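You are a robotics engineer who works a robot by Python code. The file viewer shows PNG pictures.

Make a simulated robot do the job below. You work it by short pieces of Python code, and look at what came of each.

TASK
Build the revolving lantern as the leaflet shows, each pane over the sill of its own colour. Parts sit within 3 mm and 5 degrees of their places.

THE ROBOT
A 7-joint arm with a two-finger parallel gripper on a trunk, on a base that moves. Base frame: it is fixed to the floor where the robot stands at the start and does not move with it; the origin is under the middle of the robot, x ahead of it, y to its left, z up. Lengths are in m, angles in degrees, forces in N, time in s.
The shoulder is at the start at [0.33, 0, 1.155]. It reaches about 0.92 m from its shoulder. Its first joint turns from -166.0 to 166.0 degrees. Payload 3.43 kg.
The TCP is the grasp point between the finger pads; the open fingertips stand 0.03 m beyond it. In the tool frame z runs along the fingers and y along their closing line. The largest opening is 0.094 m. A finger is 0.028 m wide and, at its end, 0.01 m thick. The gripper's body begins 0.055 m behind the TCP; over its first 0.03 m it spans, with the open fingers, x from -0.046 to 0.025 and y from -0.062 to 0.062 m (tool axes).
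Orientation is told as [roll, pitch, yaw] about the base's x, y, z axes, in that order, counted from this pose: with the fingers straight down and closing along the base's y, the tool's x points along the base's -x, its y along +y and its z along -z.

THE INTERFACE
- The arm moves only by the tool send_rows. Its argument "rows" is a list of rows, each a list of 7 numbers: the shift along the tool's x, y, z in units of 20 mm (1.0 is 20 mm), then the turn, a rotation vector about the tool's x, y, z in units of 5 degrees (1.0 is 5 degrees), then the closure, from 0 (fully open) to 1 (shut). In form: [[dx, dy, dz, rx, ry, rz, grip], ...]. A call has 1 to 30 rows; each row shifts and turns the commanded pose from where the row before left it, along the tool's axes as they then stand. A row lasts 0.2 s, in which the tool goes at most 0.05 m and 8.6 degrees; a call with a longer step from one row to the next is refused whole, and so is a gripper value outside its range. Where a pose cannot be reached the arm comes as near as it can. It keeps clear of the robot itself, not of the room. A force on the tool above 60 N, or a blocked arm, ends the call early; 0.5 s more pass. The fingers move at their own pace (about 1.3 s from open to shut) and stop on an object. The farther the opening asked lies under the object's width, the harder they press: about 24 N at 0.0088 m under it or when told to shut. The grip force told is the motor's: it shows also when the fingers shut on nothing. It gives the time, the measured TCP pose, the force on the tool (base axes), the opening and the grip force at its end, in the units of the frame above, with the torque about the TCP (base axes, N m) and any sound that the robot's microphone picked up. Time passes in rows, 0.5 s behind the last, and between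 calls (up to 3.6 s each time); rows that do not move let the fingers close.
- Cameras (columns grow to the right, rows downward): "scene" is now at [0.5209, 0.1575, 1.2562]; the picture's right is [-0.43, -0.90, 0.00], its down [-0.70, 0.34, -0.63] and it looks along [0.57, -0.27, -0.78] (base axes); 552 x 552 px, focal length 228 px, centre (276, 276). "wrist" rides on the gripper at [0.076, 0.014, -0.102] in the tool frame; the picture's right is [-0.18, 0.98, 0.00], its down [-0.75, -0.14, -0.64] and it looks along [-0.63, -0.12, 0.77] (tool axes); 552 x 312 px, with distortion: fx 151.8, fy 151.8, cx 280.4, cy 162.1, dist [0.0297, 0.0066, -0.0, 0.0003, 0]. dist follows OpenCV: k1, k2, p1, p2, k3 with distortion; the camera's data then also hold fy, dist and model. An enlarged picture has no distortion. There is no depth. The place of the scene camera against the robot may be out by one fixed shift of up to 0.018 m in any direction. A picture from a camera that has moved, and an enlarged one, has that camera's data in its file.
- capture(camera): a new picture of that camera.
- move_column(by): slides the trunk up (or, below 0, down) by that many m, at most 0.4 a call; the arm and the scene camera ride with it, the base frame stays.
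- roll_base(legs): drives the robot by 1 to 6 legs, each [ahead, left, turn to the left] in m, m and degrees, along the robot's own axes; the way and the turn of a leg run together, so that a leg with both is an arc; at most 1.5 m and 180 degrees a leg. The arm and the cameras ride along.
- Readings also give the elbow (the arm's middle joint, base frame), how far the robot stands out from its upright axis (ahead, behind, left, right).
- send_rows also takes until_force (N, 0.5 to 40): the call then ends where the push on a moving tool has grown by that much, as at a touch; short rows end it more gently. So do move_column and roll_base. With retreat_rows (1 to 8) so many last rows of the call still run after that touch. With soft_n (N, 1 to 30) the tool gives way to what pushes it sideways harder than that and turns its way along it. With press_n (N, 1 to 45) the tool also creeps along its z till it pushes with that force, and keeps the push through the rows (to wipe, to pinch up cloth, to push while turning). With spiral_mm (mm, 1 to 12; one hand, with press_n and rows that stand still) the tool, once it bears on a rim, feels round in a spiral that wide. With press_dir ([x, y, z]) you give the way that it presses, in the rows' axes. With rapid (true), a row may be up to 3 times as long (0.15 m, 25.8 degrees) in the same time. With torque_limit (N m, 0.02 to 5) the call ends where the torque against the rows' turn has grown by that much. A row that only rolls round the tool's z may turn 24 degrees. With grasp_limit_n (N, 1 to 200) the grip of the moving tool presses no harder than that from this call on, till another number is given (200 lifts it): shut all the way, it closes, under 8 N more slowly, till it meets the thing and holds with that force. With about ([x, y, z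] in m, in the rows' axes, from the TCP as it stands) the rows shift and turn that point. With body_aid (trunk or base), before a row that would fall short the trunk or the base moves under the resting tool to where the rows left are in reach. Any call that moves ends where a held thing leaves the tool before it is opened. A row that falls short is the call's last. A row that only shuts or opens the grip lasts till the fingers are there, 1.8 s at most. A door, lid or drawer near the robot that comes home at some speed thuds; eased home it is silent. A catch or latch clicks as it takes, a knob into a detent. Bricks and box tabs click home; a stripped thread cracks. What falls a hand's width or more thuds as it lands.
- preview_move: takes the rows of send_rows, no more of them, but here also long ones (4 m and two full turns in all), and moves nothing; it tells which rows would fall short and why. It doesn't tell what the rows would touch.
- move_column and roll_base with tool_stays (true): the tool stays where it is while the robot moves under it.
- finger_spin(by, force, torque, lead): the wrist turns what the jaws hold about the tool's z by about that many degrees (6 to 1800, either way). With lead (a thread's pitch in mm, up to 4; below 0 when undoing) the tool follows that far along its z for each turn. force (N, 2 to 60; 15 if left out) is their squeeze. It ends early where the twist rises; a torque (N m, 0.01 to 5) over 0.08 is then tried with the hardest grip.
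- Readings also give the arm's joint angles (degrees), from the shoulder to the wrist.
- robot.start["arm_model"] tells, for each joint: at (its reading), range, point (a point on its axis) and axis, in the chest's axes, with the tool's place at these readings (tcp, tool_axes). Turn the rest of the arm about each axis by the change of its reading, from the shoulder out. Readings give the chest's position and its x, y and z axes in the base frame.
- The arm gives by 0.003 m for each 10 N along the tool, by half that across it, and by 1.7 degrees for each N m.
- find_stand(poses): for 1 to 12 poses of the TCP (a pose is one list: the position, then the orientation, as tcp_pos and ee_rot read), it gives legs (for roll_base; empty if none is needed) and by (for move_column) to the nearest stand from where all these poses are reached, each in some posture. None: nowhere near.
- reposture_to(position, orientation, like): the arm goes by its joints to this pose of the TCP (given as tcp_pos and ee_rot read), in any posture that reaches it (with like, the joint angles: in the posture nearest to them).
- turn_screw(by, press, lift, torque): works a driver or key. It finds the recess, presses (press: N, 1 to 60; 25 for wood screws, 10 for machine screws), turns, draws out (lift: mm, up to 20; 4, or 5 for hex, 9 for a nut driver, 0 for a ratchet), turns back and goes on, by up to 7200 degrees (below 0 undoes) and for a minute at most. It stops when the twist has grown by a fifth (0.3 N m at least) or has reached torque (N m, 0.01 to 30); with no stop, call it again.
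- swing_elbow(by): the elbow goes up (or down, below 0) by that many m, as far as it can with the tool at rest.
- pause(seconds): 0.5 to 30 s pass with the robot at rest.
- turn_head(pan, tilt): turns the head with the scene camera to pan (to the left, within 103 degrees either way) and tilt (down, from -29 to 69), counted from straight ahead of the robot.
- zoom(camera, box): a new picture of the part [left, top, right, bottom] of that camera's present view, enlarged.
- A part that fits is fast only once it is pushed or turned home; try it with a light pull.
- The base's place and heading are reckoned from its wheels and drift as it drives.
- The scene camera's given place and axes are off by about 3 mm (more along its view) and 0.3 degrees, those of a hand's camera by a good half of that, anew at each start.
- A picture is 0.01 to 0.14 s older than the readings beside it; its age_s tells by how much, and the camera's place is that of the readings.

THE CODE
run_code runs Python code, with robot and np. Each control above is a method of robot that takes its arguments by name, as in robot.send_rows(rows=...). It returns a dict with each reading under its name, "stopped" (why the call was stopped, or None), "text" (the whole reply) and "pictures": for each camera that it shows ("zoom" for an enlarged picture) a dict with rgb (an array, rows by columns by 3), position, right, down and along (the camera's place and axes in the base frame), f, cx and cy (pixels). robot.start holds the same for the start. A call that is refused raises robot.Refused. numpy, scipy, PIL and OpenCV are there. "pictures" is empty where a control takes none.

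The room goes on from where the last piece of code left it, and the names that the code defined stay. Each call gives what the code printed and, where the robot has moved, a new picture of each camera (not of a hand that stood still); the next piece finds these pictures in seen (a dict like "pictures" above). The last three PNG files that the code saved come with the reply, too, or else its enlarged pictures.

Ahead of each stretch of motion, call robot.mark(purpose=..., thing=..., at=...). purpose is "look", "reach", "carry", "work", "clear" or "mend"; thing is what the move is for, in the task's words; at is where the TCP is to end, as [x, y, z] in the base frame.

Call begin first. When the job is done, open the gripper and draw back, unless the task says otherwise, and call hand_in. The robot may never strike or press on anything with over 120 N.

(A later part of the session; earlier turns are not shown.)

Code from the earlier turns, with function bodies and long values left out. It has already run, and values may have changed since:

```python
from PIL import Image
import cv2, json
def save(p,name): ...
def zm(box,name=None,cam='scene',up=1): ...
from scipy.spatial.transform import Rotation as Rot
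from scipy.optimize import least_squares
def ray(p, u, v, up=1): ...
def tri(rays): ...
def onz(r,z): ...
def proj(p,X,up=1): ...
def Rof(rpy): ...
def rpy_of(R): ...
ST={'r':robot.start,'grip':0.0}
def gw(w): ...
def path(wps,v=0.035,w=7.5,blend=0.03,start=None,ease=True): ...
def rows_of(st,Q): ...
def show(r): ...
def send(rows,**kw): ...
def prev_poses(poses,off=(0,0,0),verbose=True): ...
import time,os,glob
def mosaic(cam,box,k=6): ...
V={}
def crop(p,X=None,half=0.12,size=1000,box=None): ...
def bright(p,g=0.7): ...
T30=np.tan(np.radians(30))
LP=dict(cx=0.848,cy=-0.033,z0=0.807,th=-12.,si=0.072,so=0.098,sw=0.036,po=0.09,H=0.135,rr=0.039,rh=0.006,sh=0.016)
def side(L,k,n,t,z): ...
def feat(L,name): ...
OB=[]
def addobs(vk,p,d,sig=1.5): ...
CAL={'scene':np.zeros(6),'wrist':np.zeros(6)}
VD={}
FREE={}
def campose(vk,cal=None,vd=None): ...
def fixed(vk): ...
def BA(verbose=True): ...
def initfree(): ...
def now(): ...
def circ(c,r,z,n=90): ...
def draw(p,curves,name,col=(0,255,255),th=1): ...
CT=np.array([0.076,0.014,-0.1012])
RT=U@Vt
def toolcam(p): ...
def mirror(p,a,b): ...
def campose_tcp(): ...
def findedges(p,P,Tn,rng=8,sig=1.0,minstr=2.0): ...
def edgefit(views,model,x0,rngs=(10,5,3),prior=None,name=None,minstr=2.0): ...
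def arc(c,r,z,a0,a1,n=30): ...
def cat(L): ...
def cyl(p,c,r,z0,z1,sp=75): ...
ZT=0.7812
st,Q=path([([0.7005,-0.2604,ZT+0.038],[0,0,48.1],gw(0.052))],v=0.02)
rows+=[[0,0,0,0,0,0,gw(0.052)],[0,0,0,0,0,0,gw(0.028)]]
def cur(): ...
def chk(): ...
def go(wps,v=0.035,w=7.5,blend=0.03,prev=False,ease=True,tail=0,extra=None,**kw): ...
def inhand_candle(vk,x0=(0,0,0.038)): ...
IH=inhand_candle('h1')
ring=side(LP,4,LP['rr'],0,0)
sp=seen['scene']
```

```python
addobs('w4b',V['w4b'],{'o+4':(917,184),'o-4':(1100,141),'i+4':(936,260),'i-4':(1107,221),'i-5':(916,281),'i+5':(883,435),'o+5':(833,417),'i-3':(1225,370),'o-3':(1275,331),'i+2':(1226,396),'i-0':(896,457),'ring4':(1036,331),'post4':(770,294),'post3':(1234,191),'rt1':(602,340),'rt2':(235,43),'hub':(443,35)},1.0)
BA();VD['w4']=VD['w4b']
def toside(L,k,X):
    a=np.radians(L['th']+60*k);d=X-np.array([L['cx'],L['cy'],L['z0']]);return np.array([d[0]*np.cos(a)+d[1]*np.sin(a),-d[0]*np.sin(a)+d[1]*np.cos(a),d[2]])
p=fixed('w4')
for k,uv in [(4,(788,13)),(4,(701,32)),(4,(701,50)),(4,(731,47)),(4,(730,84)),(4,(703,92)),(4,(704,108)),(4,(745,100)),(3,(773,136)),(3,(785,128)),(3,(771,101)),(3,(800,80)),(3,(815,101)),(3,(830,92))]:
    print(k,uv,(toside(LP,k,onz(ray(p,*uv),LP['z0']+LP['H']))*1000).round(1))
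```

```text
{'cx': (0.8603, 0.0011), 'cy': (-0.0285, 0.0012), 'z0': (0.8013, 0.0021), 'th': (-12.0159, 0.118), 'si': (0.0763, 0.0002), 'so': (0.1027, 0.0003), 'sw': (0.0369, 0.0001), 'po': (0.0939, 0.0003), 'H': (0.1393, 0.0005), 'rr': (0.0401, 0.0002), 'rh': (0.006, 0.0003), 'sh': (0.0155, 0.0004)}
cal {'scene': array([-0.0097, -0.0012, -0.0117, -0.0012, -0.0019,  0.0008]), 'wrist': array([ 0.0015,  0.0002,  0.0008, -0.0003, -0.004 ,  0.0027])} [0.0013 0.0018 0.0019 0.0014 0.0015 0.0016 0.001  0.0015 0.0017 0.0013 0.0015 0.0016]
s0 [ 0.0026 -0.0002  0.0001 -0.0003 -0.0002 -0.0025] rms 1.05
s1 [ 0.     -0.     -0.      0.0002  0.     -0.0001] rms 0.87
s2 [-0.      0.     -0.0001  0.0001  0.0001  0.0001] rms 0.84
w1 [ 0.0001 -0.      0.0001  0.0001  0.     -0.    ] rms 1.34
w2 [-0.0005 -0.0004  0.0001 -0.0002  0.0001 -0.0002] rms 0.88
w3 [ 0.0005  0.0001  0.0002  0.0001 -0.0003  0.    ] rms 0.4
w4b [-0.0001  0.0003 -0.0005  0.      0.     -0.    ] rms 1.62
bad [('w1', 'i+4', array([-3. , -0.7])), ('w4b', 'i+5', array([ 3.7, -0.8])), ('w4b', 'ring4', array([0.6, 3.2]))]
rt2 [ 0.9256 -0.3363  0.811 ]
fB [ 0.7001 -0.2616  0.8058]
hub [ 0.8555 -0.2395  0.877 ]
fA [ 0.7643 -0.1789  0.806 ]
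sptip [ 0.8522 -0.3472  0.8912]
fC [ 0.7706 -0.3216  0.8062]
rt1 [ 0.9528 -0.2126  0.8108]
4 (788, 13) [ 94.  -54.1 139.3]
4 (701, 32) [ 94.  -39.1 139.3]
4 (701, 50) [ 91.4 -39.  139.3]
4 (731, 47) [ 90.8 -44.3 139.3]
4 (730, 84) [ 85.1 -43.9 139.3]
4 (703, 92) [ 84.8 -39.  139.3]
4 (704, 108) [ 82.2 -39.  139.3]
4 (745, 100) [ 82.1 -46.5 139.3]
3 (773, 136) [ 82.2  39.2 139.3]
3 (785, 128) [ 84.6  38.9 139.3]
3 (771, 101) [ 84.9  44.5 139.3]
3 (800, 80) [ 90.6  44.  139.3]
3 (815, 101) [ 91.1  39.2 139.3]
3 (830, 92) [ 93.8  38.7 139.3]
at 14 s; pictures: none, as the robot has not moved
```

```python
LP.update(pi=0.082,gi=0.085,go=0.091,tl=0.039,tg=0.0442,ri=0.0198,ro=0.0232,ki=0.005,ko=0.011)
def sideN(L,k,N):
    a=np.radians(L['th']+60*k);c,s=np.cos(a),np.sin(a);N=np.asarray(N,float)
    return np.c_[L['cx']+N[:,0]*c-N[:,1]*s,L['cy']+N[:,0]*s+N[:,1]*c,L['z0']+N[:,2]]
def seg(a,b,n,m=0.15):
    t=np.linspace(m,1-m,n)[:,None];d=(b-a)/np.linalg.norm(b-a);return a+(b-a)*t,np.tile(d,(n,1))
def halfpost(L,sg,z):
    return [(n,sg*t,z) for n,t in[(L['po'],L['po']*T30),(L['po'],L['tl']),(L['go'],L['tl']),(L['go'],L['tg']),(L['gi'],L['tg']),(L['gi'],L['tl']),(L['pi'],L['tl']),(L['pi'],L['pi']*T30)]]
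def lmodel(L):
    S=[];ty=[]
    def add(s,t): S.append(s);ty.extend([t]*len(s[0]))
    for k in range(6):
        c=sideN(L,k,[(L['si'],-L['sw'],0),(L['si'],L['sw'],0),(L['so'],L['sw'],0),(L['so'],-L['sw'],0)])
        for i,n in zip(range(4),(10,4,0,4)):
            if n: add(seg(c[i],c[(i+1)%4],n),'sill%d'%k)
        for sg in(1,-1):
            c=sideN(L,k,halfpost(L,sg,L['H']))
            for i,n in zip(range(7),(4,1,2,2,2,1,2)): add(seg(c[i],c[i+1],n,0.5 if n==1 else 0.3),'post')
    for k in(0,2,4):
        c=side(L,k,L['rr'],0,L['rh'])
        for r_ in(L['ri'],L['ro']): add(arc(c,r_,c[2],0,350,36),'ring%d'%k)
    c=side(L,0,0,0,L['sh'])
    for r_ in(L['ki'],L['ko']): add(arc(c,r_,c[2],0,340,18),'sock')
    P,T=cat(S);return P,T,np.array(ty)
def visible(L,o,P,extra=None):
    # occlusion by posts (two boxes each), the socket
    vis=np.ones(len(P),bool)
    def boxhit(k,lo,hi):
        a=np.radians(L['th']+60*k);Rk=np.array([[np.cos(a),np.sin(a),0],[-np.sin(a),np.cos(a),0],[0,0,1]]);c=np.array([L['cx'],L['cy'],L['z0']])
        A=(P-c)@Rk.T;D=(o-c)@Rk.T-A
        with np.errstate(divide='ignore',invalid='ignore'): t1=(lo-A)/D;t2=(hi-A)/D
        tn=np.minimum(t1,t2).max(1);tf=np.maximum(t1,t2).min(1);return (tf>np.maximum(tn,0.02))&(tn<1)
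    for k in range(6):
        for sg in(1,-1):
            ts=sorted([sg*(L['tl']-0.001),sg*0.052]);vis&=~boxhit(k,np.array([L['pi']-0.001,ts[0],0]),np.array([L['po']+0.001,ts[1],L['H']-0.0005]))
    vis&=~(boxhit(0,np.array([-0.012,-0.012,0]),np.array([0.012,0.012,L['sh']-0.0005])))
    for b in (extra or []): vis&=~boxhit(b[0],np.array(b[1]),np.array(b[2]))
    return vis
def warm(p,uv,n,d=5):
    ok=np.ones(len(uv),bool);H,W=p['rgb'].shape[:2]
    for s in(-d,d):
        q=uv+n*s;c=p['_g'][np.clip(q[:,1].round().astype(int),0,H-1),np.clip(q[:,0].round().astype(int),0,W-1)]
        ok&=(c[:,0]>1.12*c[:,2])&(c[:,0]>0.97*c[:,1])
    return ok
EXTRA=[];SKIP=set();VEX={}
def ledges(p,L,rng,vk=None):
    P,T,ty=lmodel(L);uv,n,st,ok=findedges(p,P,T,rng=rng,minstr=2.0)
    ex,sk=VEX.get(vk,(EXTRA,SKIP))
    ok&=visible(L,p['position'],P,ex)&warm(p,uv,n)&~np.isin(ty,list(sk))&(((P-p['position'])@p['along'])>0.03)
    return uv,n,st,ok
def plotfit(p,P,ok,name,sc=1.0):
    im=cv2.resize((255*(p['rgb']/255.)**0.7).astype(np.uint8),None,fx=sc,fy=sc,interpolation=cv2.INTER_CUBIC)
    for a in (proj(p,P[ok])+0.5)*sc-0.5: cv2.circle(im,tuple(np.round(a*16).astype(int)),18,(0,255,255),-1,cv2.LINE_AA,4)
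    Image.fromarray(im).save(name)
def withpose(vk,cal,vd):
    o,Rc=campose(vk,cal,vd);p=V[vk];return dict(position=o,right=Rc[:,0],down=Rc[:,1],along=Rc[:,2],f=p['f'],cx=p['cx'],cy=p['cy'])
def EBA(vks,rngs=(5,3),keys=None):
    keys=keys or [k for k in LP if k!='so'];n=len(keys);allv=sorted(set(vks)|{o[0] for o in OB});fk=list(FREE)
    PO=[o for o in OB if o[1] in FREE or o[0] not in vks]
    for rng in rngs:
        E={v:ledges(fixed(v),LP,rng,v) for v in vks}
        x0=np.r_[[LP[k] for k in keys],CAL['scene'],CAL['wrist'],np.concatenate([VD.get(v,np.zeros(6)) for v in allv]),np.array([FREE[k] for k in fk]).ravel()]
        def un(x):
            L=dict(LP);L.update(zip(keys,x[:n]));m=n+12+6*len(allv)
            return L,{'scene':x[n:n+6],'wrist':x[n+6:n+12]},{v:x[n+12+6*i:n+18+6*i] for i,v in enumerate(allv)},{k:x[m+3*i:m+3*i+3] for i,k in enumerate(fk)}
        def res(x,parts=False):
            L,cal,vd,fr=un(x);P=lmodel(L)[0];r=[];cp={v:withpose(v,cal[V[v]['cam']],vd[v]) for v in allv}
            for v in vks:
                uv,nn,st,ok=E[v];r.append(((proj(cp[v],P[ok])-uv[ok])*nn[ok]).sum(1)/0.7)
            if parts: return r
            e=np.concatenate(r);r=[np.sign(e)*np.sqrt(np.log1p(e*e))]
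            for vk,nm,a,b,s in PO:
                c=cp[vk];X=(fr[nm] if nm in fr else feat(L,nm))-c['position'];z=X@c['along'];r.append(np.array([X@c['right']/z-a,X@c['down']/z-b])/s/1.5)
            r+=[cal['scene']/np.r_[[0.01]*3,[0.005]*3],cal['wrist']/np.r_[[0.002]*3,[0.003]*3]]
            for v in allv: r.append(vd[v]/(np.r_[0.004,0.004,0.0004,0.0007,0.0007,0.005] if v=='s0' else np.r_[[0.0004]*3,[0.0007]*3]))
            return np.concatenate(r)
        s=least_squares(res,x0,x_scale='jac',max_nfev=15)
        L,cal,vd,fr=un(s.x);LP.update(L);CAL.update(cal);VD.update(vd);FREE.update(fr)
    sd=np.sqrt(np.diag(np.linalg.pinv(s.jac.T@s.jac)))
    print({k:(round(float(LP[k]),5),round(float(sd[i]),5)) for i,k in enumerate(keys)});print('cal',CAL,sd[n+6:n+12])
    for v,e in zip(vks,res(s.x,True)): print(v,VD[v],len(e),'med',(np.median(abs(e))*0.7).round(2))
    return E
t0=time.time();E=EBA(['s0','s1','s2','w1','w4']);print(time.time()-t0)
plotfit(fixed('w4'),lmodel(LP)[0],E['w4'][3],'a.png',1.3)
```

```text
{'cx': (0.8599, 0.00089), 'cy': (-0.02862, 0.00095), 'z0': (0.80134, 0.00202), 'th': (-12.00421, 0.09289), 'si': (0.07589, 0.00011), 'sw': (0.03701, 6e-05), 'po': (0.094, 0.00014), 'H': (0.13964, 0.0002), 'rr': (0.03996, 6e-05), 'rh': (0.00674, 5e-05), 'sh': (0.01576, 8e-05), 'pi': (0.08179, 0.00012), 'gi': (0.08485, 0.00013), 'go': (0.09096, 0.00013), 'tl': (0.03894, 6e-05), 'tg': (0.0441, 7e-05), 'ri': (0.01955, 3e-05), 'ro': (0.02296, 4e-05), 'ki': (0.00511, 4e-05), 'ko': (0.01101, 4e-05)}
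cal {'scene': array([-0.0093, -0.0014, -0.0115, -0.0022, -0.0018,  0.0011]), 'wrist': array([ 0.0016,  0.0001,  0.0006, -0.0001, -0.0032,  0.0031])} [0.0008 0.0014 0.0016 0.0005 0.0011 0.0013]
s0 [ 0.0028 -0.0007  0.0001 -0.     -0.     -0.0018] 395 med 0.02
s1 [-0.     -0.      0.0001  0.0001  0.      0.    ] 467 med 0.03
s2 [-0.      0.     -0.0001 -0.      0.      0.    ] 486 med 0.01
w1 [ 0.0001 -0.      0.0001 -0.0003  0.0001 -0.0001] 391 med 0.2
w4 [-0.0001  0.0001 -0.0001  0.0003  0.0004  0.0001] 316 med 0.03
10.846346139907837
at 14 s; pictures: a.png
```

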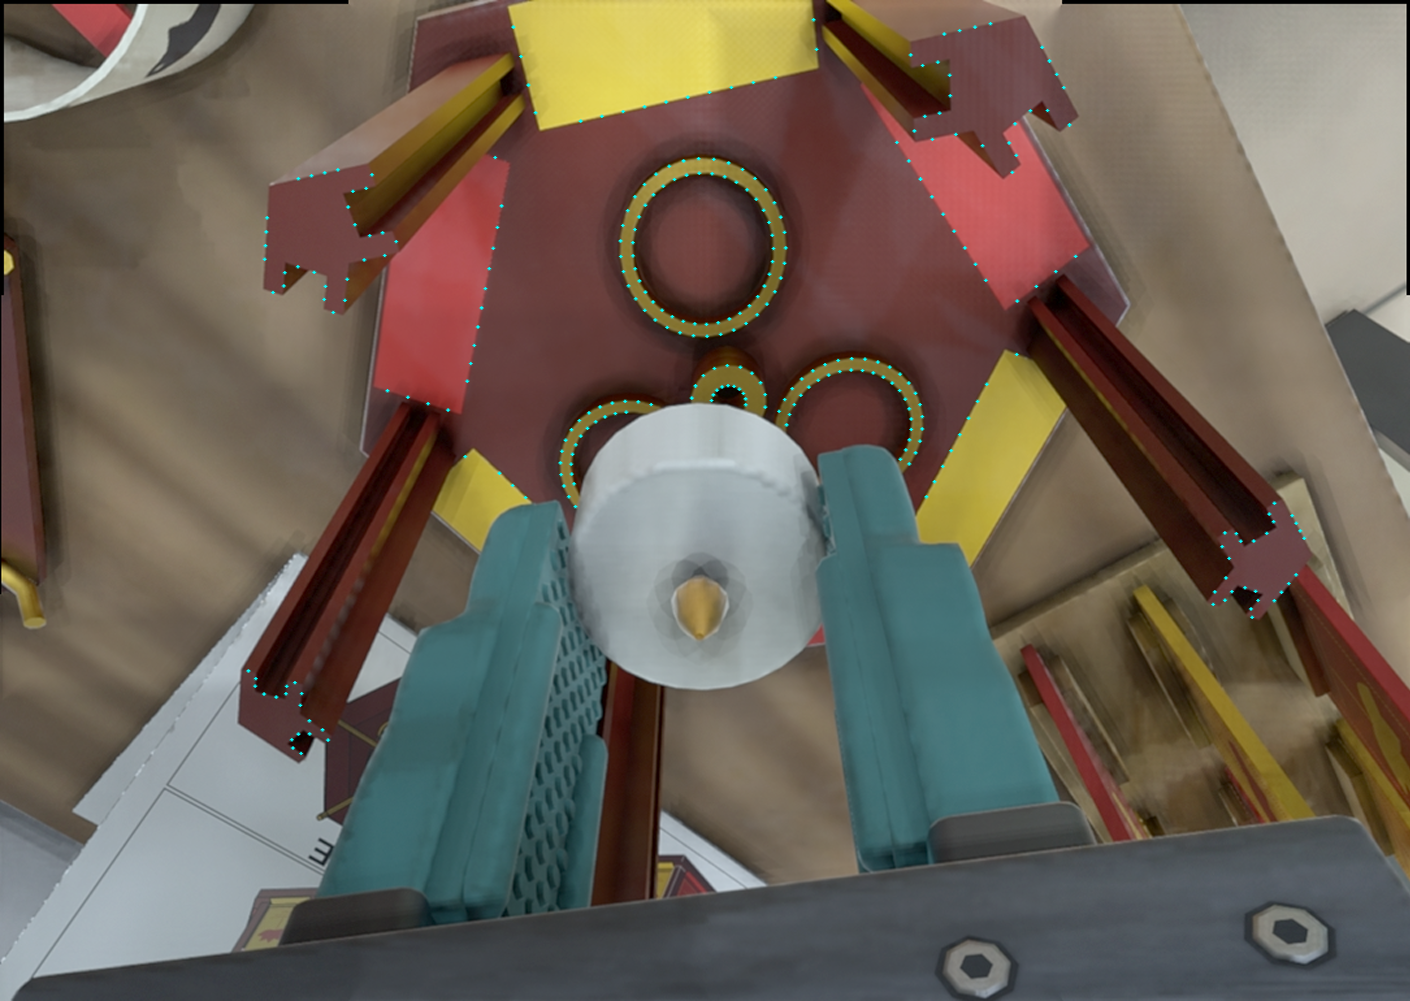

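```python
def locate(vk,rngs=(12,6,3),name=None,sp=0.004,sr=0.003):
    """correct this view's pose so that the lantern model fits; returns tool pose (p,R) in the model's frame"""
    vd=np.zeros(6);cal=CAL[V[vk]['cam']];P=lmodel(LP)[0];p=V[vk]
    for rng in rngs:
        q=dict(p);q.update(withpose(vk,cal,vd));uv,nn,st,ok=ledges(q,LP,rng,vk);p['_g']=q['_g']
        def res(x):
            e=((proj(withpose(vk,cal,x),P[ok])-uv[ok])*nn[ok]).sum(1)/max(0.5,rng/6)
            return np.r_[np.sign(e)*np.sqrt(np.log1p(e*e)),x[:3]/sp,x[3:]/sr]
        vd=least_squares(res,vd,x_scale=0.001).x
    VD[vk]=vd;e=((proj(withpose(vk,cal,vd),P[ok])-uv[ok])*nn[ok]).sum(1)
    print('locate',vk,'shift mm',(vd[:3]*1000).round(2),'deg',np.degrees(vd[3:]).round(2),'n',ok.sum(),'inl',(abs(e)<1).mean().round(2))
    if name: plotfit(fixed(vk),P,ok,name,1.2)
    return toolpose(vk)
def toolpose(vk):
    o,Rc=campose(vk);c=CAL['wrist'];R=Rc@(RT@Rot.from_rotvec(c[3:]).as_matrix()).T
    return o-R@(CT+RT@c[:3]),R
IH=inhand_candle('w4',IH)
ring=side(LP,4,LP['rr'],0,0);Rg=Rof([0,0,48]);tgt=ring+[0,0,0.012]-Rg@IH;print(tgt)
r=go([([tgt[0],tgt[1],0.96],[0,0,48]),(tgt,[0,0,48])],v=0.028,tail=1,until_force=None) if False else go([([tgt[0],tgt[1],0.96],[0,0,48]),(tgt,[0,0,48])],v=0.028,tail=1)
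V['w5']=mosaic('wrist',[150,50,420,190],k=6)
IH=inhand_candle('w5',IH)
tp,R=locate('w5',name='a.png');print('candle - ring mm',((tp+R@IH-ring)*1000).round(2),rpy_of(R))
```

```text
fit [0.002  0.0002 0.037 ] n 66 med 0.16 inl 0.97
[ 0.8346 -0.0569  0.8504]
t 16.3 tcp [0.8355, -0.055, 0.8483] rot [-0.1, 0.1, 47.6] F [-0.4, 0.8, -0.8] M [0.02, 0.0, -0.05] w 0.0361 gf 13.2 
  q [-49.7, 69.6, 110.1, 104.9, -64.5, -77.1, -109.3] elbow [0.711, 0.2391, 1.1426] stopped None
   ["joints allow a turn about the tool's z of: [290.0, -100.0]"]
pose [ 0.8348 -0.0561  0.8496] [-0.07  0.07 47.53]
   err mm [ 0.1  0.8 -0.7]
fit [0.002  0.0002 0.0371] n 69 med 0.19 inl 0.96
locate w5 shift mm [ 0.02  0.38 -0.04] deg [ 0.06 -0.03  0.08] n 161 inl 0.98
candle - ring mm [ 0.16  1.43 11.24] [-0.0587  0.0049 47.6149]
at 16 s; pictures: scene, wrist, ih.png, a.png
```

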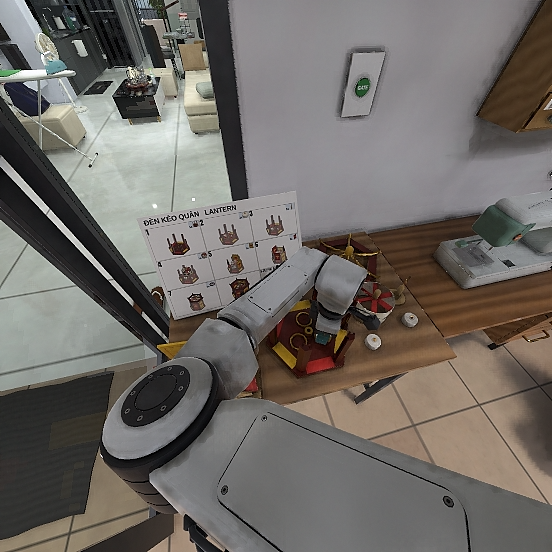

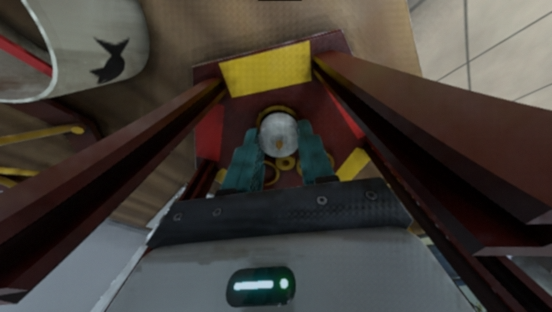

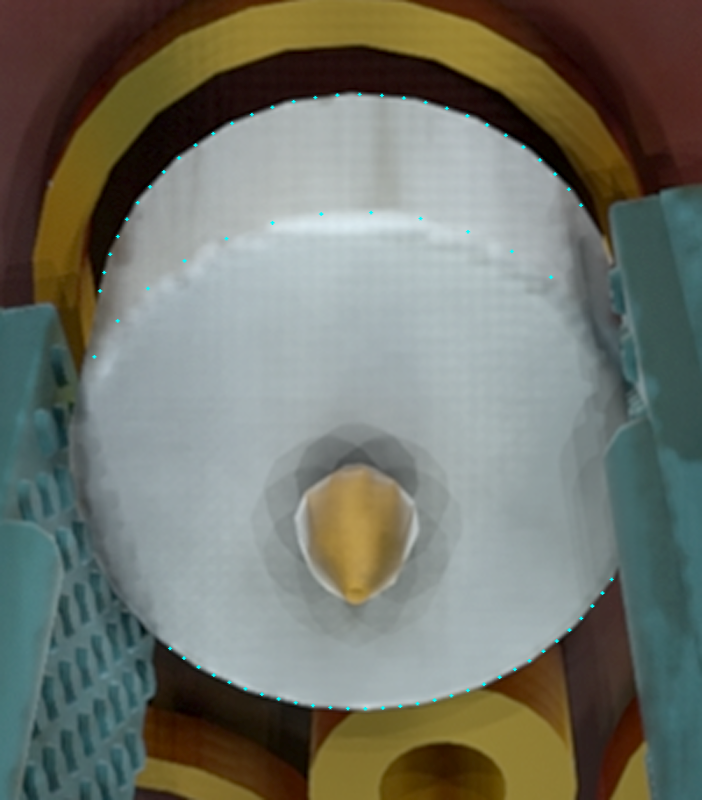

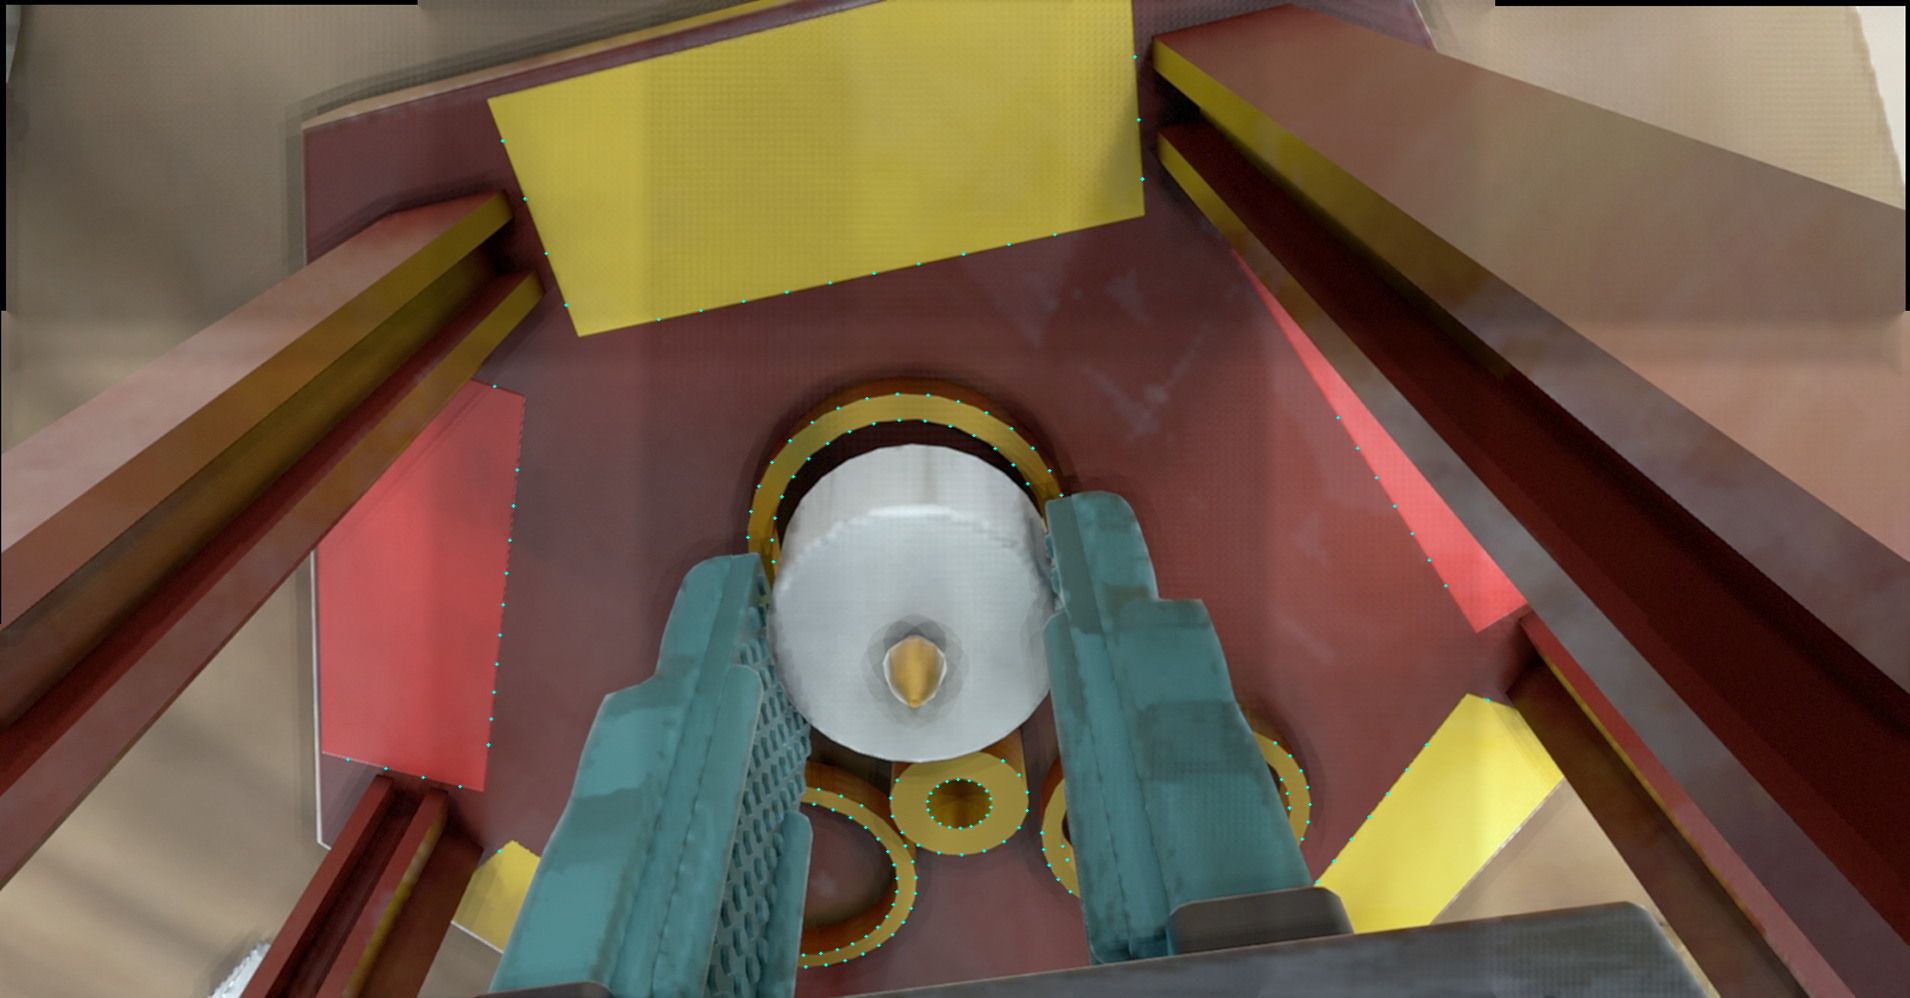

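```python
def relrows(d,n=1,rv=(0,0,0),grip=None):
    p,e=cur();R=Rof(e);g=ST['grip'] if grip is None else grip
    return [[float(x) for x in np.r_[R.T@np.array(d,float)/0.02/n,R.T@np.array(rv,float)/5/n,g]] for i in range(n)]
def Z(g=None): return [[0,0,0,0,0,0,ST['grip'] if g is None else g]]
def mark_ref(vk):
    tp,R=toolpose(vk);t,e=cur();ST['off']=tp-t;ST['offR']=R@Rof(e).T
def truepose():
    t,e=cur();return t+ST['off'],ST['offR']@Rof(e)
mark_ref('w5')
d=ring+[0,0,0.0083]-(tp+R@IH)
r=send(relrows(d,2))
tp,R=truepose();print('candle - ring mm',((tp+R@IH-ring)*1000).round(2),rpy_of(R))
```

```text
t 17.2 tcp [0.8334, -0.0575, 0.8476] rot [-0.1, 0.1, 47.6] F [0.5, -0.2, 0.5] M [0.02, -0.01, 0.02] w 0.0361 gf 13.9 
  q [-49.4, 69.3, 110.1, 104.7, -64.2, -77.0, -109.5] elbow [0.7131, 0.2364, 1.1413] stopped None
   ["joints allow a turn about the tool's z of: [290.0, -100.0]"]
candle - ring mm [0.47 0.11 9.73] [-0.1088 -0.1337 47.626 ]
at 17 s; pictures: scene, wrist
```

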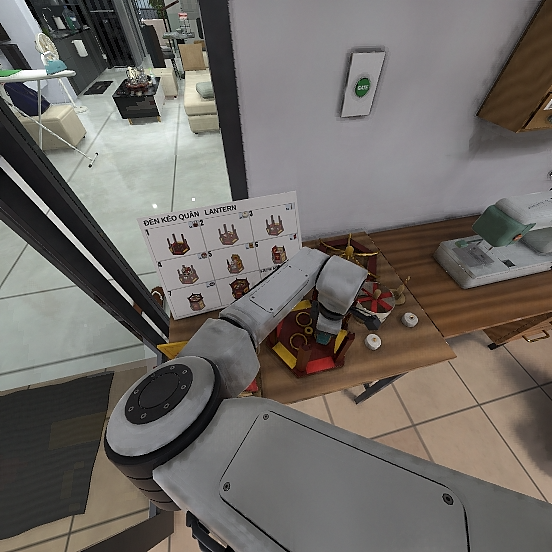

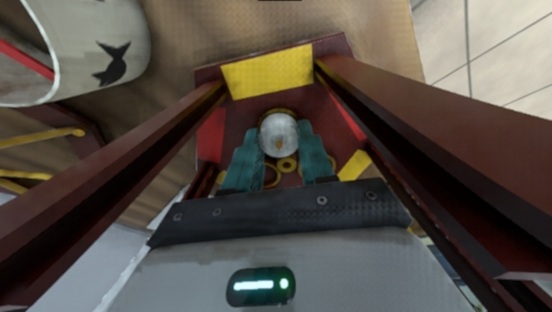

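```python
V['w6']=mosaic('wrist',[190,50,370,190],k=6)
IH=inhand_candle('w6',IH)
tp,R=locate('w6');e=tp+R@IH-ring;print('candle - ring mm',(e*1000).round(2),rpy_of(R));mark_ref('w6')
if np.hypot(*e[:2])<0.0008:
    rows=relrows([-e[0],-e[1],-0.003],1)+relrows([0,0,-e[2]+0.003-0.0015],4)
    r=send(rows,until_force=4)
    tp,R=truepose();print('candle - ring mm',((tp+R@IH-ring)*1000).round(2),rpy_of(R))
```

```text
fit [0.002  0.0002 0.037 ] n 70 med 0.25 inl 0.93
locate w6 shift mm [-0.31 -0.29 -0.39] deg [-0.03  0.09  0.06] n 156 inl 0.98
candle - ring mm [-0.16 -0.77  9.22] [-0.0767  0.0093 47.603 ]
t 18.2 tcp [0.8354, -0.057, 0.8431] rot [-0.1, 0.1, 47.6] F [-0.5, 0.5, 0.5] M [-0.03, -0.01, 0.0] w 0.0361 gf 14.2 
  q [-49.5, 69.0, 110.3, 104.1, -64.0, -76.8, -109.1] elbow [0.7115, 0.2386, 1.1396] stopped stopped in row 3: the force on the tool changed by as much as was asked; the commanded pose now lies on the row's line, as far along as the tool got
   ["joints allow a turn about the tool's z of: [290.0, -100.0]", "stopped in row 3: the force on the tool changed by as much as was asked; the commanded pose now lies on the row's line, as far along as the tool got"]
candle - ring mm [ 0.57 -0.08  4.42] [-0.0715  0.0869 47.5261]
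at 18 s; pictures: scene, wrist, ih.png
```

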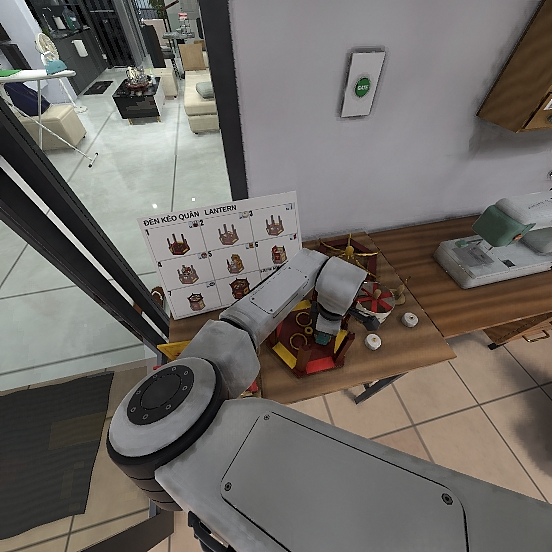

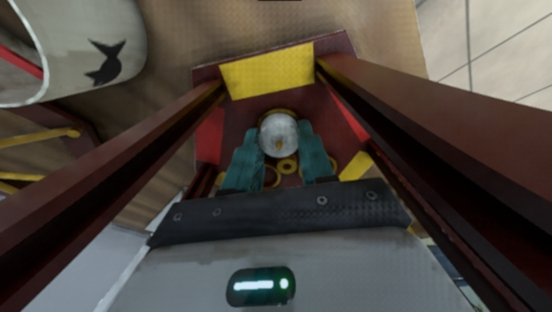

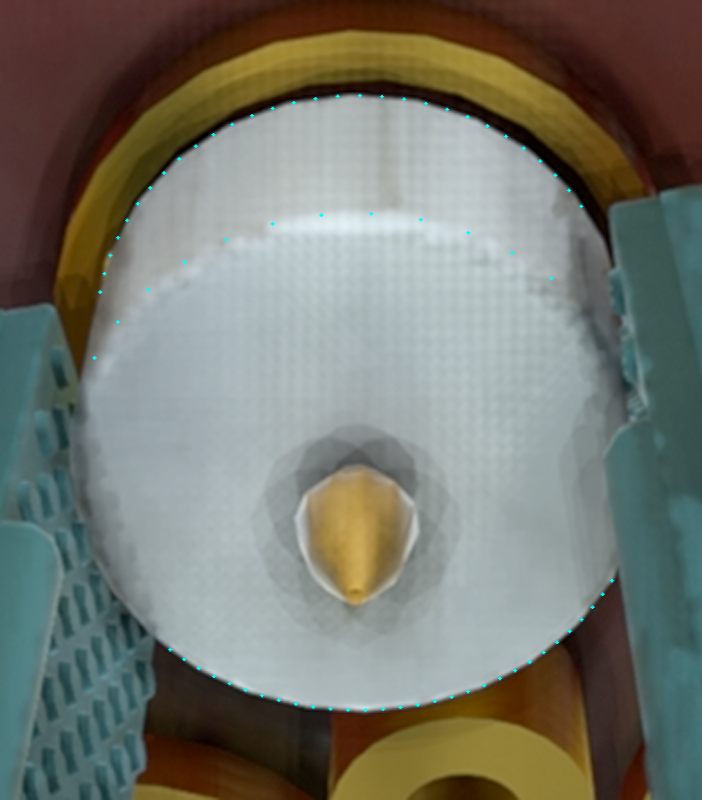

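```python
V['w7']=mosaic('wrist',[190,50,370,190],k=6)
IH2=inhand_candle('w7',IH)
tp,R=locate('w7',name='a.png');e=tp+R@IH2-ring;print('candle - ring mm',(e*1000).round(2),rpy_of(R));mark_ref('w7')
zm([300,305,350,355],'b.png',up=1.5)
```

```text
fit [0.0019 0.0002 0.0372] n 69 med 0.25 inl 0.91
locate w7 shift mm [-0.24 -0.74  0.54] deg [0.04 0.03 0.14] n 153 inl 0.97
candle - ring mm [ 0.8  -0.19  5.29] [-0.0741 -0.0026 47.6092]
at 18 s; pictures: ih.png, a.png, b.png
```

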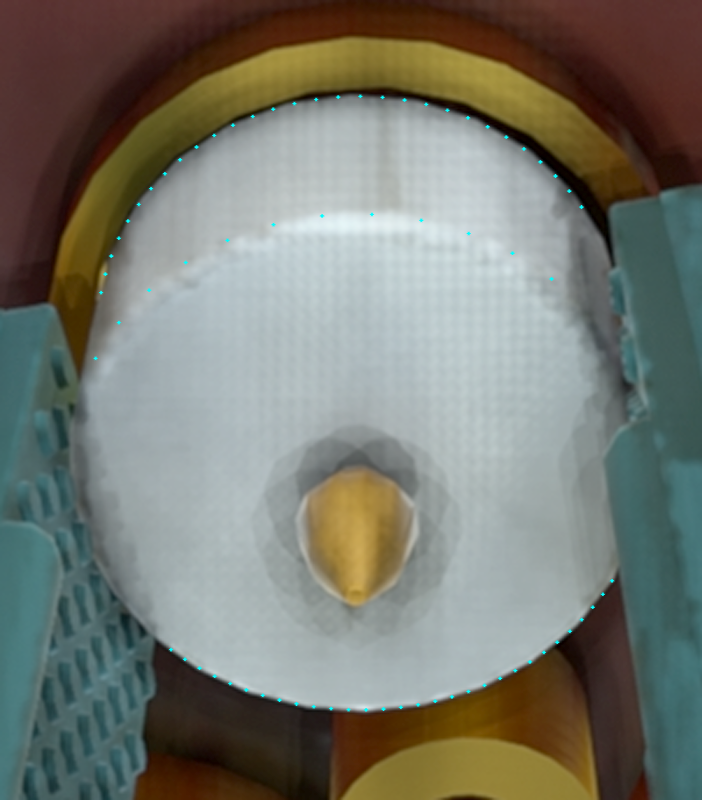

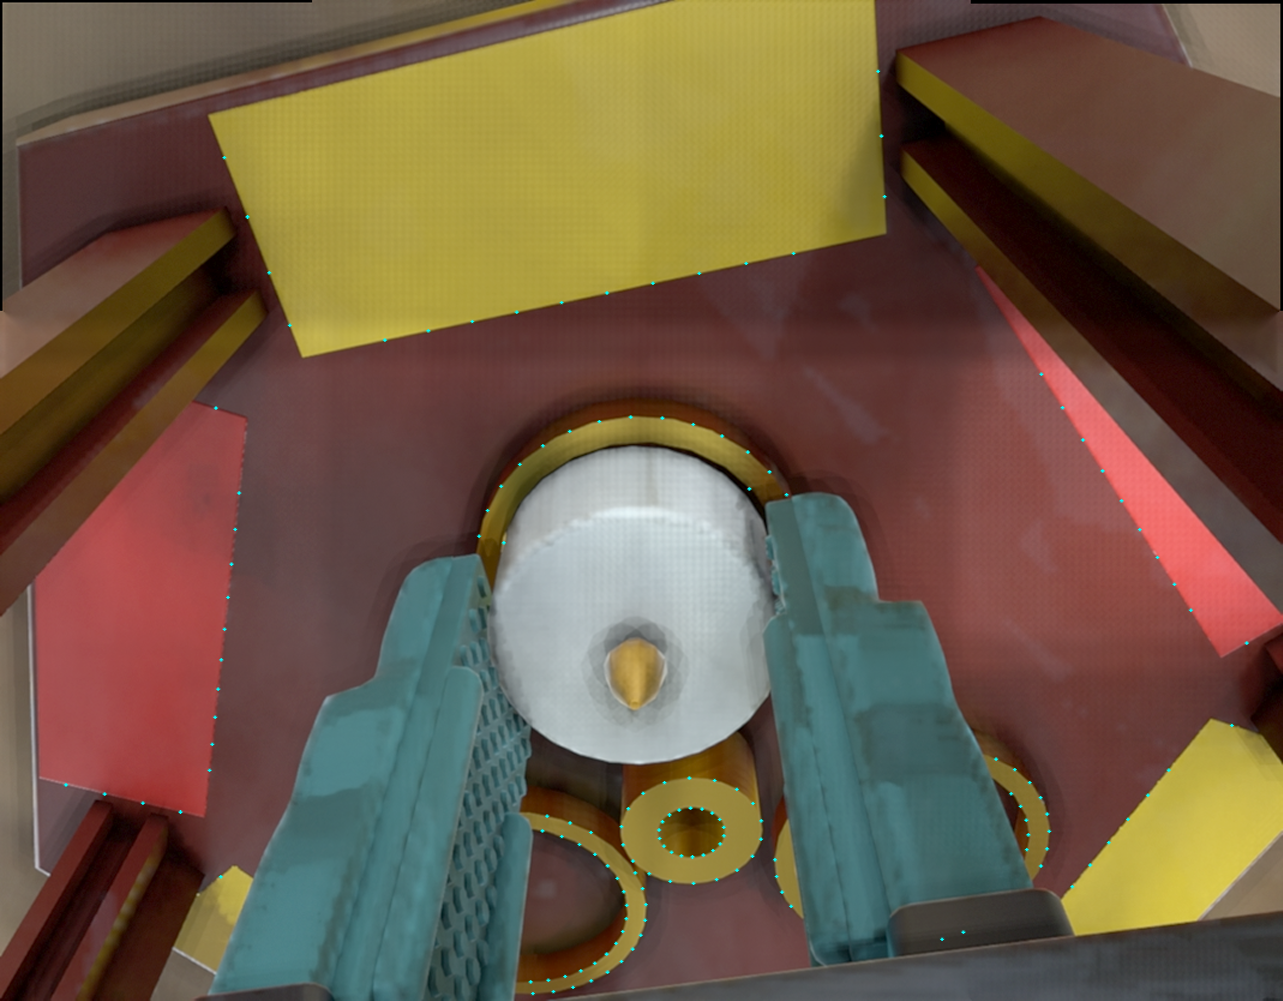

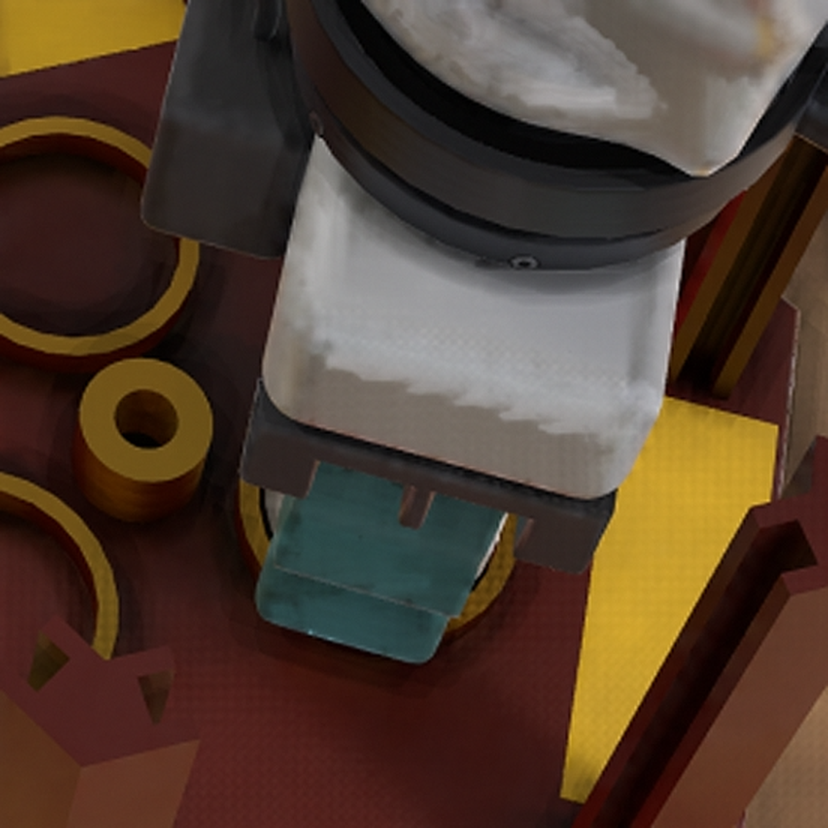

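```python
rows=relrows([-0.0006,0.0005,0],1)+relrows([0,0,-0.0075],4)
r=send(rows,until_force=5)
V['w8']=mosaic('wrist',[190,50,370,190],k=6)
tp,R=locate('w8',name='a.png');e=tp+R@IH-ring;print('candle - ring mm',(e*1000).round(2),rpy_of(R));mark_ref('w8')
```

```text
t 20.1 tcp [0.8351, -0.0563, 0.839] rot [-0.1, 0.1, 47.6] F [-0.1, -0.9, 1.6] M [0.03, 0.02, -0.01] w 0.0361 gf 14.1 
  q [-49.5, 68.5, 110.6, 103.6, -63.5, -76.5, -108.8] elbow [0.7095, 0.2346, 1.1368] stopped stopped in row 5: the force on the tool changed by as much as was asked; the commanded pose now lies on the row's line, as far along as the tool got
   ["joints allow a turn about the tool's z of: [290.0, -100.0]", "stopped in row 5: the force on the tool changed by as much as was asked; the commanded pose now lies on the row's line, as far along as the tool got"]
locate w8 shift mm [-0.71  0.05 -0.78] deg [ 0.    0.06 -0.02] n 145 inl 0.97
candle - ring mm [0.67 0.32 0.16] [-0.0725 -0.0145 47.6103]
at 20 s; pictures: scene, wrist, a.png
```

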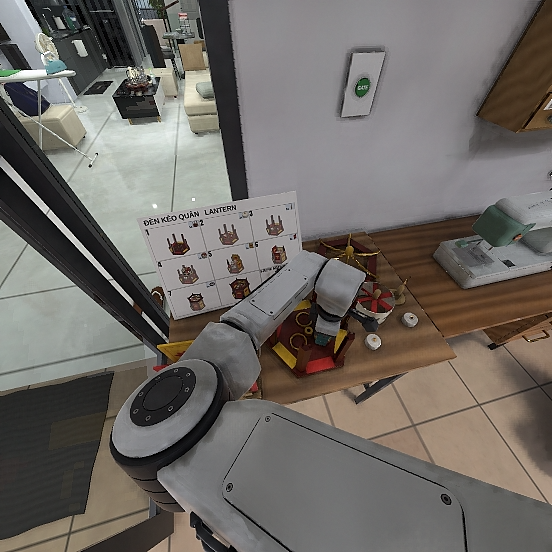

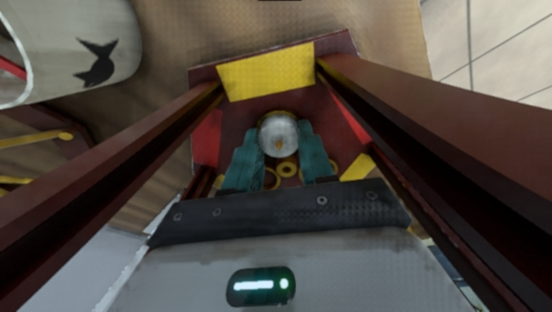

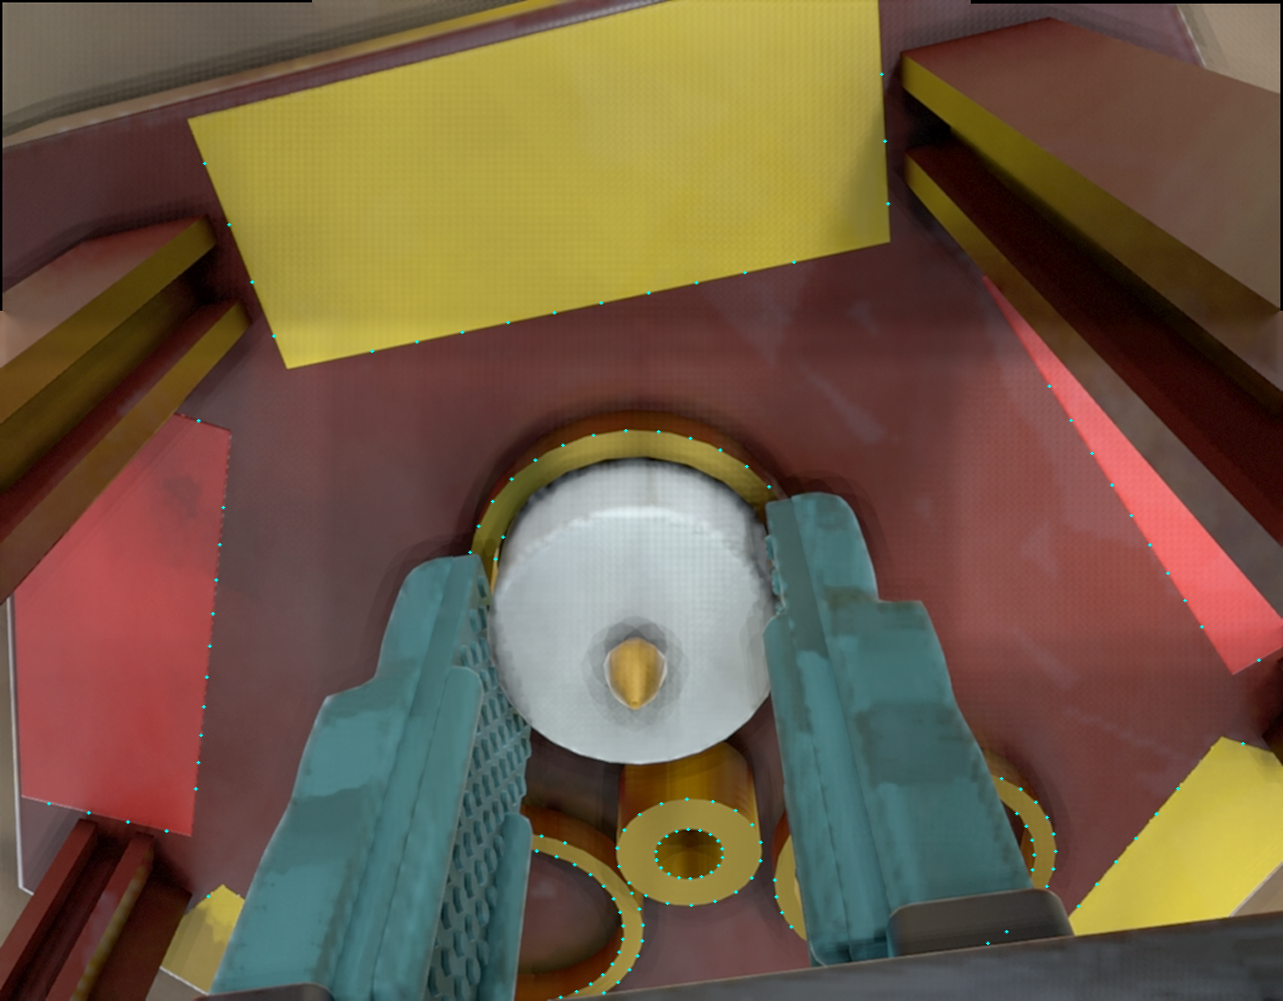

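```python
def release_go(w_open,wps,**kw):
    ST['grip']=gw(w_open);pre=Z()
    v=kw.pop('v',0.035);w=kw.pop('w',7.5);blend=kw.pop('blend',0.03);tail=kw.pop('tail',1)
    st,Q=path(wps,v,w,blend);rows=pre+rows_of(st,Q);rows+=[[0,0,0,0,0,0,rows[-1][6]]]*tail
    t=robot.preview_move(rows=rows[:30])['text']
    if t!='every row is in reach': raise RuntimeError(t)
    for i in range(0,len(rows),30):
        r=send(rows[i:i+30],**kw)
        if r['stopped']: break
    ST['yaw']=Q[-1][5];t,e=chk();print('   err mm',((t-Q[-1][:3])*1000).round(1));return r
p,e=cur();fC=FREE['fC'];print(fC)
robot.mark(purpose='reach',thing='candle',at=[fC[0],fC[1],0.82])
r=release_go(0.050,[([p[0],p[1],0.93],[0,0,48]),([p[0],p[1],1.0],[0,0,42]),([0.785,-0.25,1.0],[0,0,0],gw(0.056)),([fC[0],fC[1],0.93],[0,0,-20]),([fC[0],fC[1],0.85],[0,0,-20])],blend=[0.02,0.035,0.06,0.05])
V['w9']=mosaic('wrist',[200,70,370,200],k=6)
q=fixed('w9');x=edgefit([q],lambda x,i:cyl(q,x[:2],0.019,x[2],x[2]+0.018),[fC[0],fC[1],0.782],rngs=(14,6,3),name='a.png')
```

```text
[ 0.77   -0.3214  0.8065]
t 24.5 tcp [0.7696, -0.3227, 0.8485] rot [-0.4, 0.2, -20.0] F [0.4, -1.4, -0.6] M [0.03, -0.03, 0.01] w 0.0563 gf 0.1 
  q [-5.1, 69.5, 105.3, 91.1, -68.8, -75.9, -71.4] elbow [0.8081, -0.0057, 1.147] stopped None
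   ["joints allow a turn about the tool's z of: [240.0, -140.0]"]
pose [ 0.7705 -0.3213  0.8491] [ -0.23   0.25 -19.96]
   err mm [ 0.5  0.  -0.9]
fit [ 0.7722 -0.3217  0.7809] n 60 med 0.24 inl 1.0
at 25 s; pictures: scene, wrist, a.png
```

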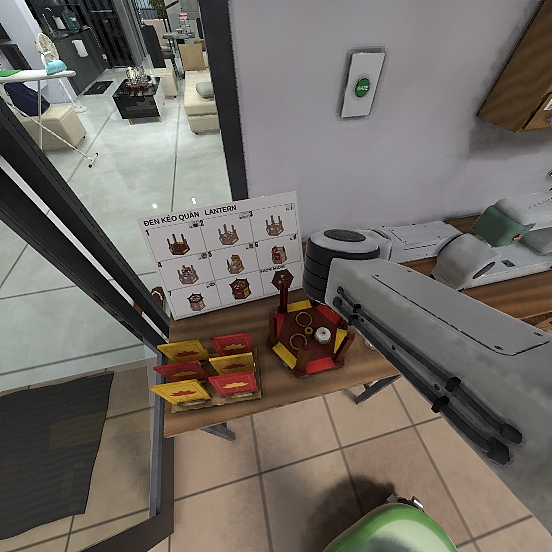

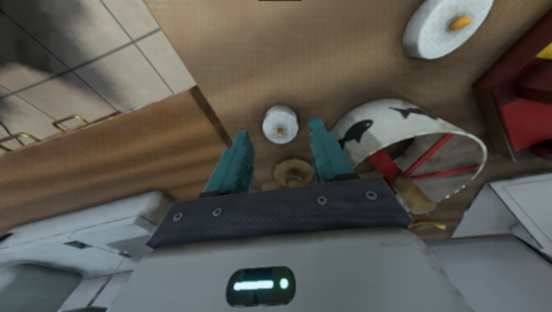

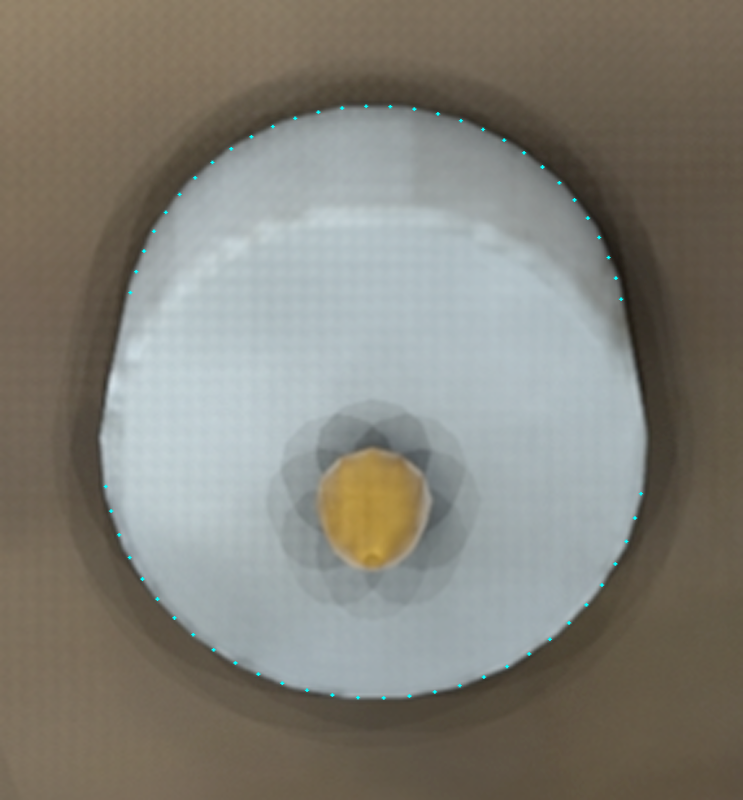

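```python
r=go([([0.7715,-0.3216,0.8205],[0,0,-20],gw(0.052))],v=0.02,extra=Z(gw(0.052))+Z(gw(0.028)))
V['h2']=mosaic('wrist',[234,100,326,200],k=6);IH=inhand_candle('h2',(0.001,0,0.038))
assert 0.033<r['grip_width']<0.04
ring=side(LP,2,LP['rr'],0,0);yaw=-72;tgt=ring+[0,0,0.011]-Rof([0,0,yaw])@IH;p,e=cur()
robot.mark(purpose='carry',thing='candle',at=[float(tgt[0]),float(tgt[1]),0.839])
r=go([([p[0],p[1],1.005],[0,0,-30]),([tgt[0],tgt[1],1.005],[0,0,-70]),([tgt[0],tgt[1],0.95],[0,0,yaw]),(tgt,[0,0,yaw])],blend=[0.09,0.03,0.02],tail=1)
def candle_err(vk,name='a.png'):
    global IH
    V[vk]=mosaic('wrist',[190,50,370,190],k=6)
    IH=inhand_candle(vk,IH);tp,R=locate(vk,name=name);e=tp+R@IH-ring;mark_ref(vk)
    print('candle - ring mm',(e*1000).round(2),'tool',(R.T@e*1000).round(2),rpy_of(R));return e
SKIP={'ring4'}
e=candle_err('w10')
```

```text
t 27.8 tcp [0.7701, -0.3216, 0.8217] rot [0.1, 0.1, -20.0] F [0.1, 0.8, 2.0] M [0.0, 0.0, -0.01] w 0.0358 gf 13.2 
  q [-4.3, 67.1, 106.3, 88.0, -66.6, -74.4, -70.5] elbow [0.7993, -0.0122, 1.1315] stopped None
   ['mean force: [0.06, -0.02, 0.26]', "joints allow a turn about the tool's z of: [240.0, -140.0]"]
pose [ 0.7706 -0.3225  0.8219] [  0.27  -0.09 -19.81]
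   err mm [-0.9 -0.9  1.4]
fit [-0.0004  0.0002  0.0412] n 72 med 0.24 inl 0.92
t 32.4 tcp [0.8485, 0.0128, 0.8517] rot [-0.3, -0.1, -71.8] F [-0.1, 0.3, 0.0] M [0.0, 0.0, -0.02] w 0.0358 gf 13.5 
  q [-58.3, 71.8, 110.6, 103.0, -67.1, -75.1, 20.8] elbow [0.674, 0.2771, 1.1535] stopped None
   ["joints allow a turn about the tool's z of: [150.0, -230.0]"]
pose [0.8489 0.0139 0.8515] [ -0.2   -0.18 -71.76]
   err mm [ 1.7  4.2 -2. ]
fit [-0.0003  0.0001  0.041 ] n 69 med 0.23 inl 0.91
locate w10 shift mm [-0.64 -0.26 -0.1 ] deg [ 0.09 -0.07  0.06] n 102 inl 0.97
candle - ring mm [1.17 4.06 8.97] tool [ 3.47  2.37 -8.98] [ -0.1046  -0.118  -71.7028]
at 32 s; pictures: scene, wrist, ih.png, a.png
```

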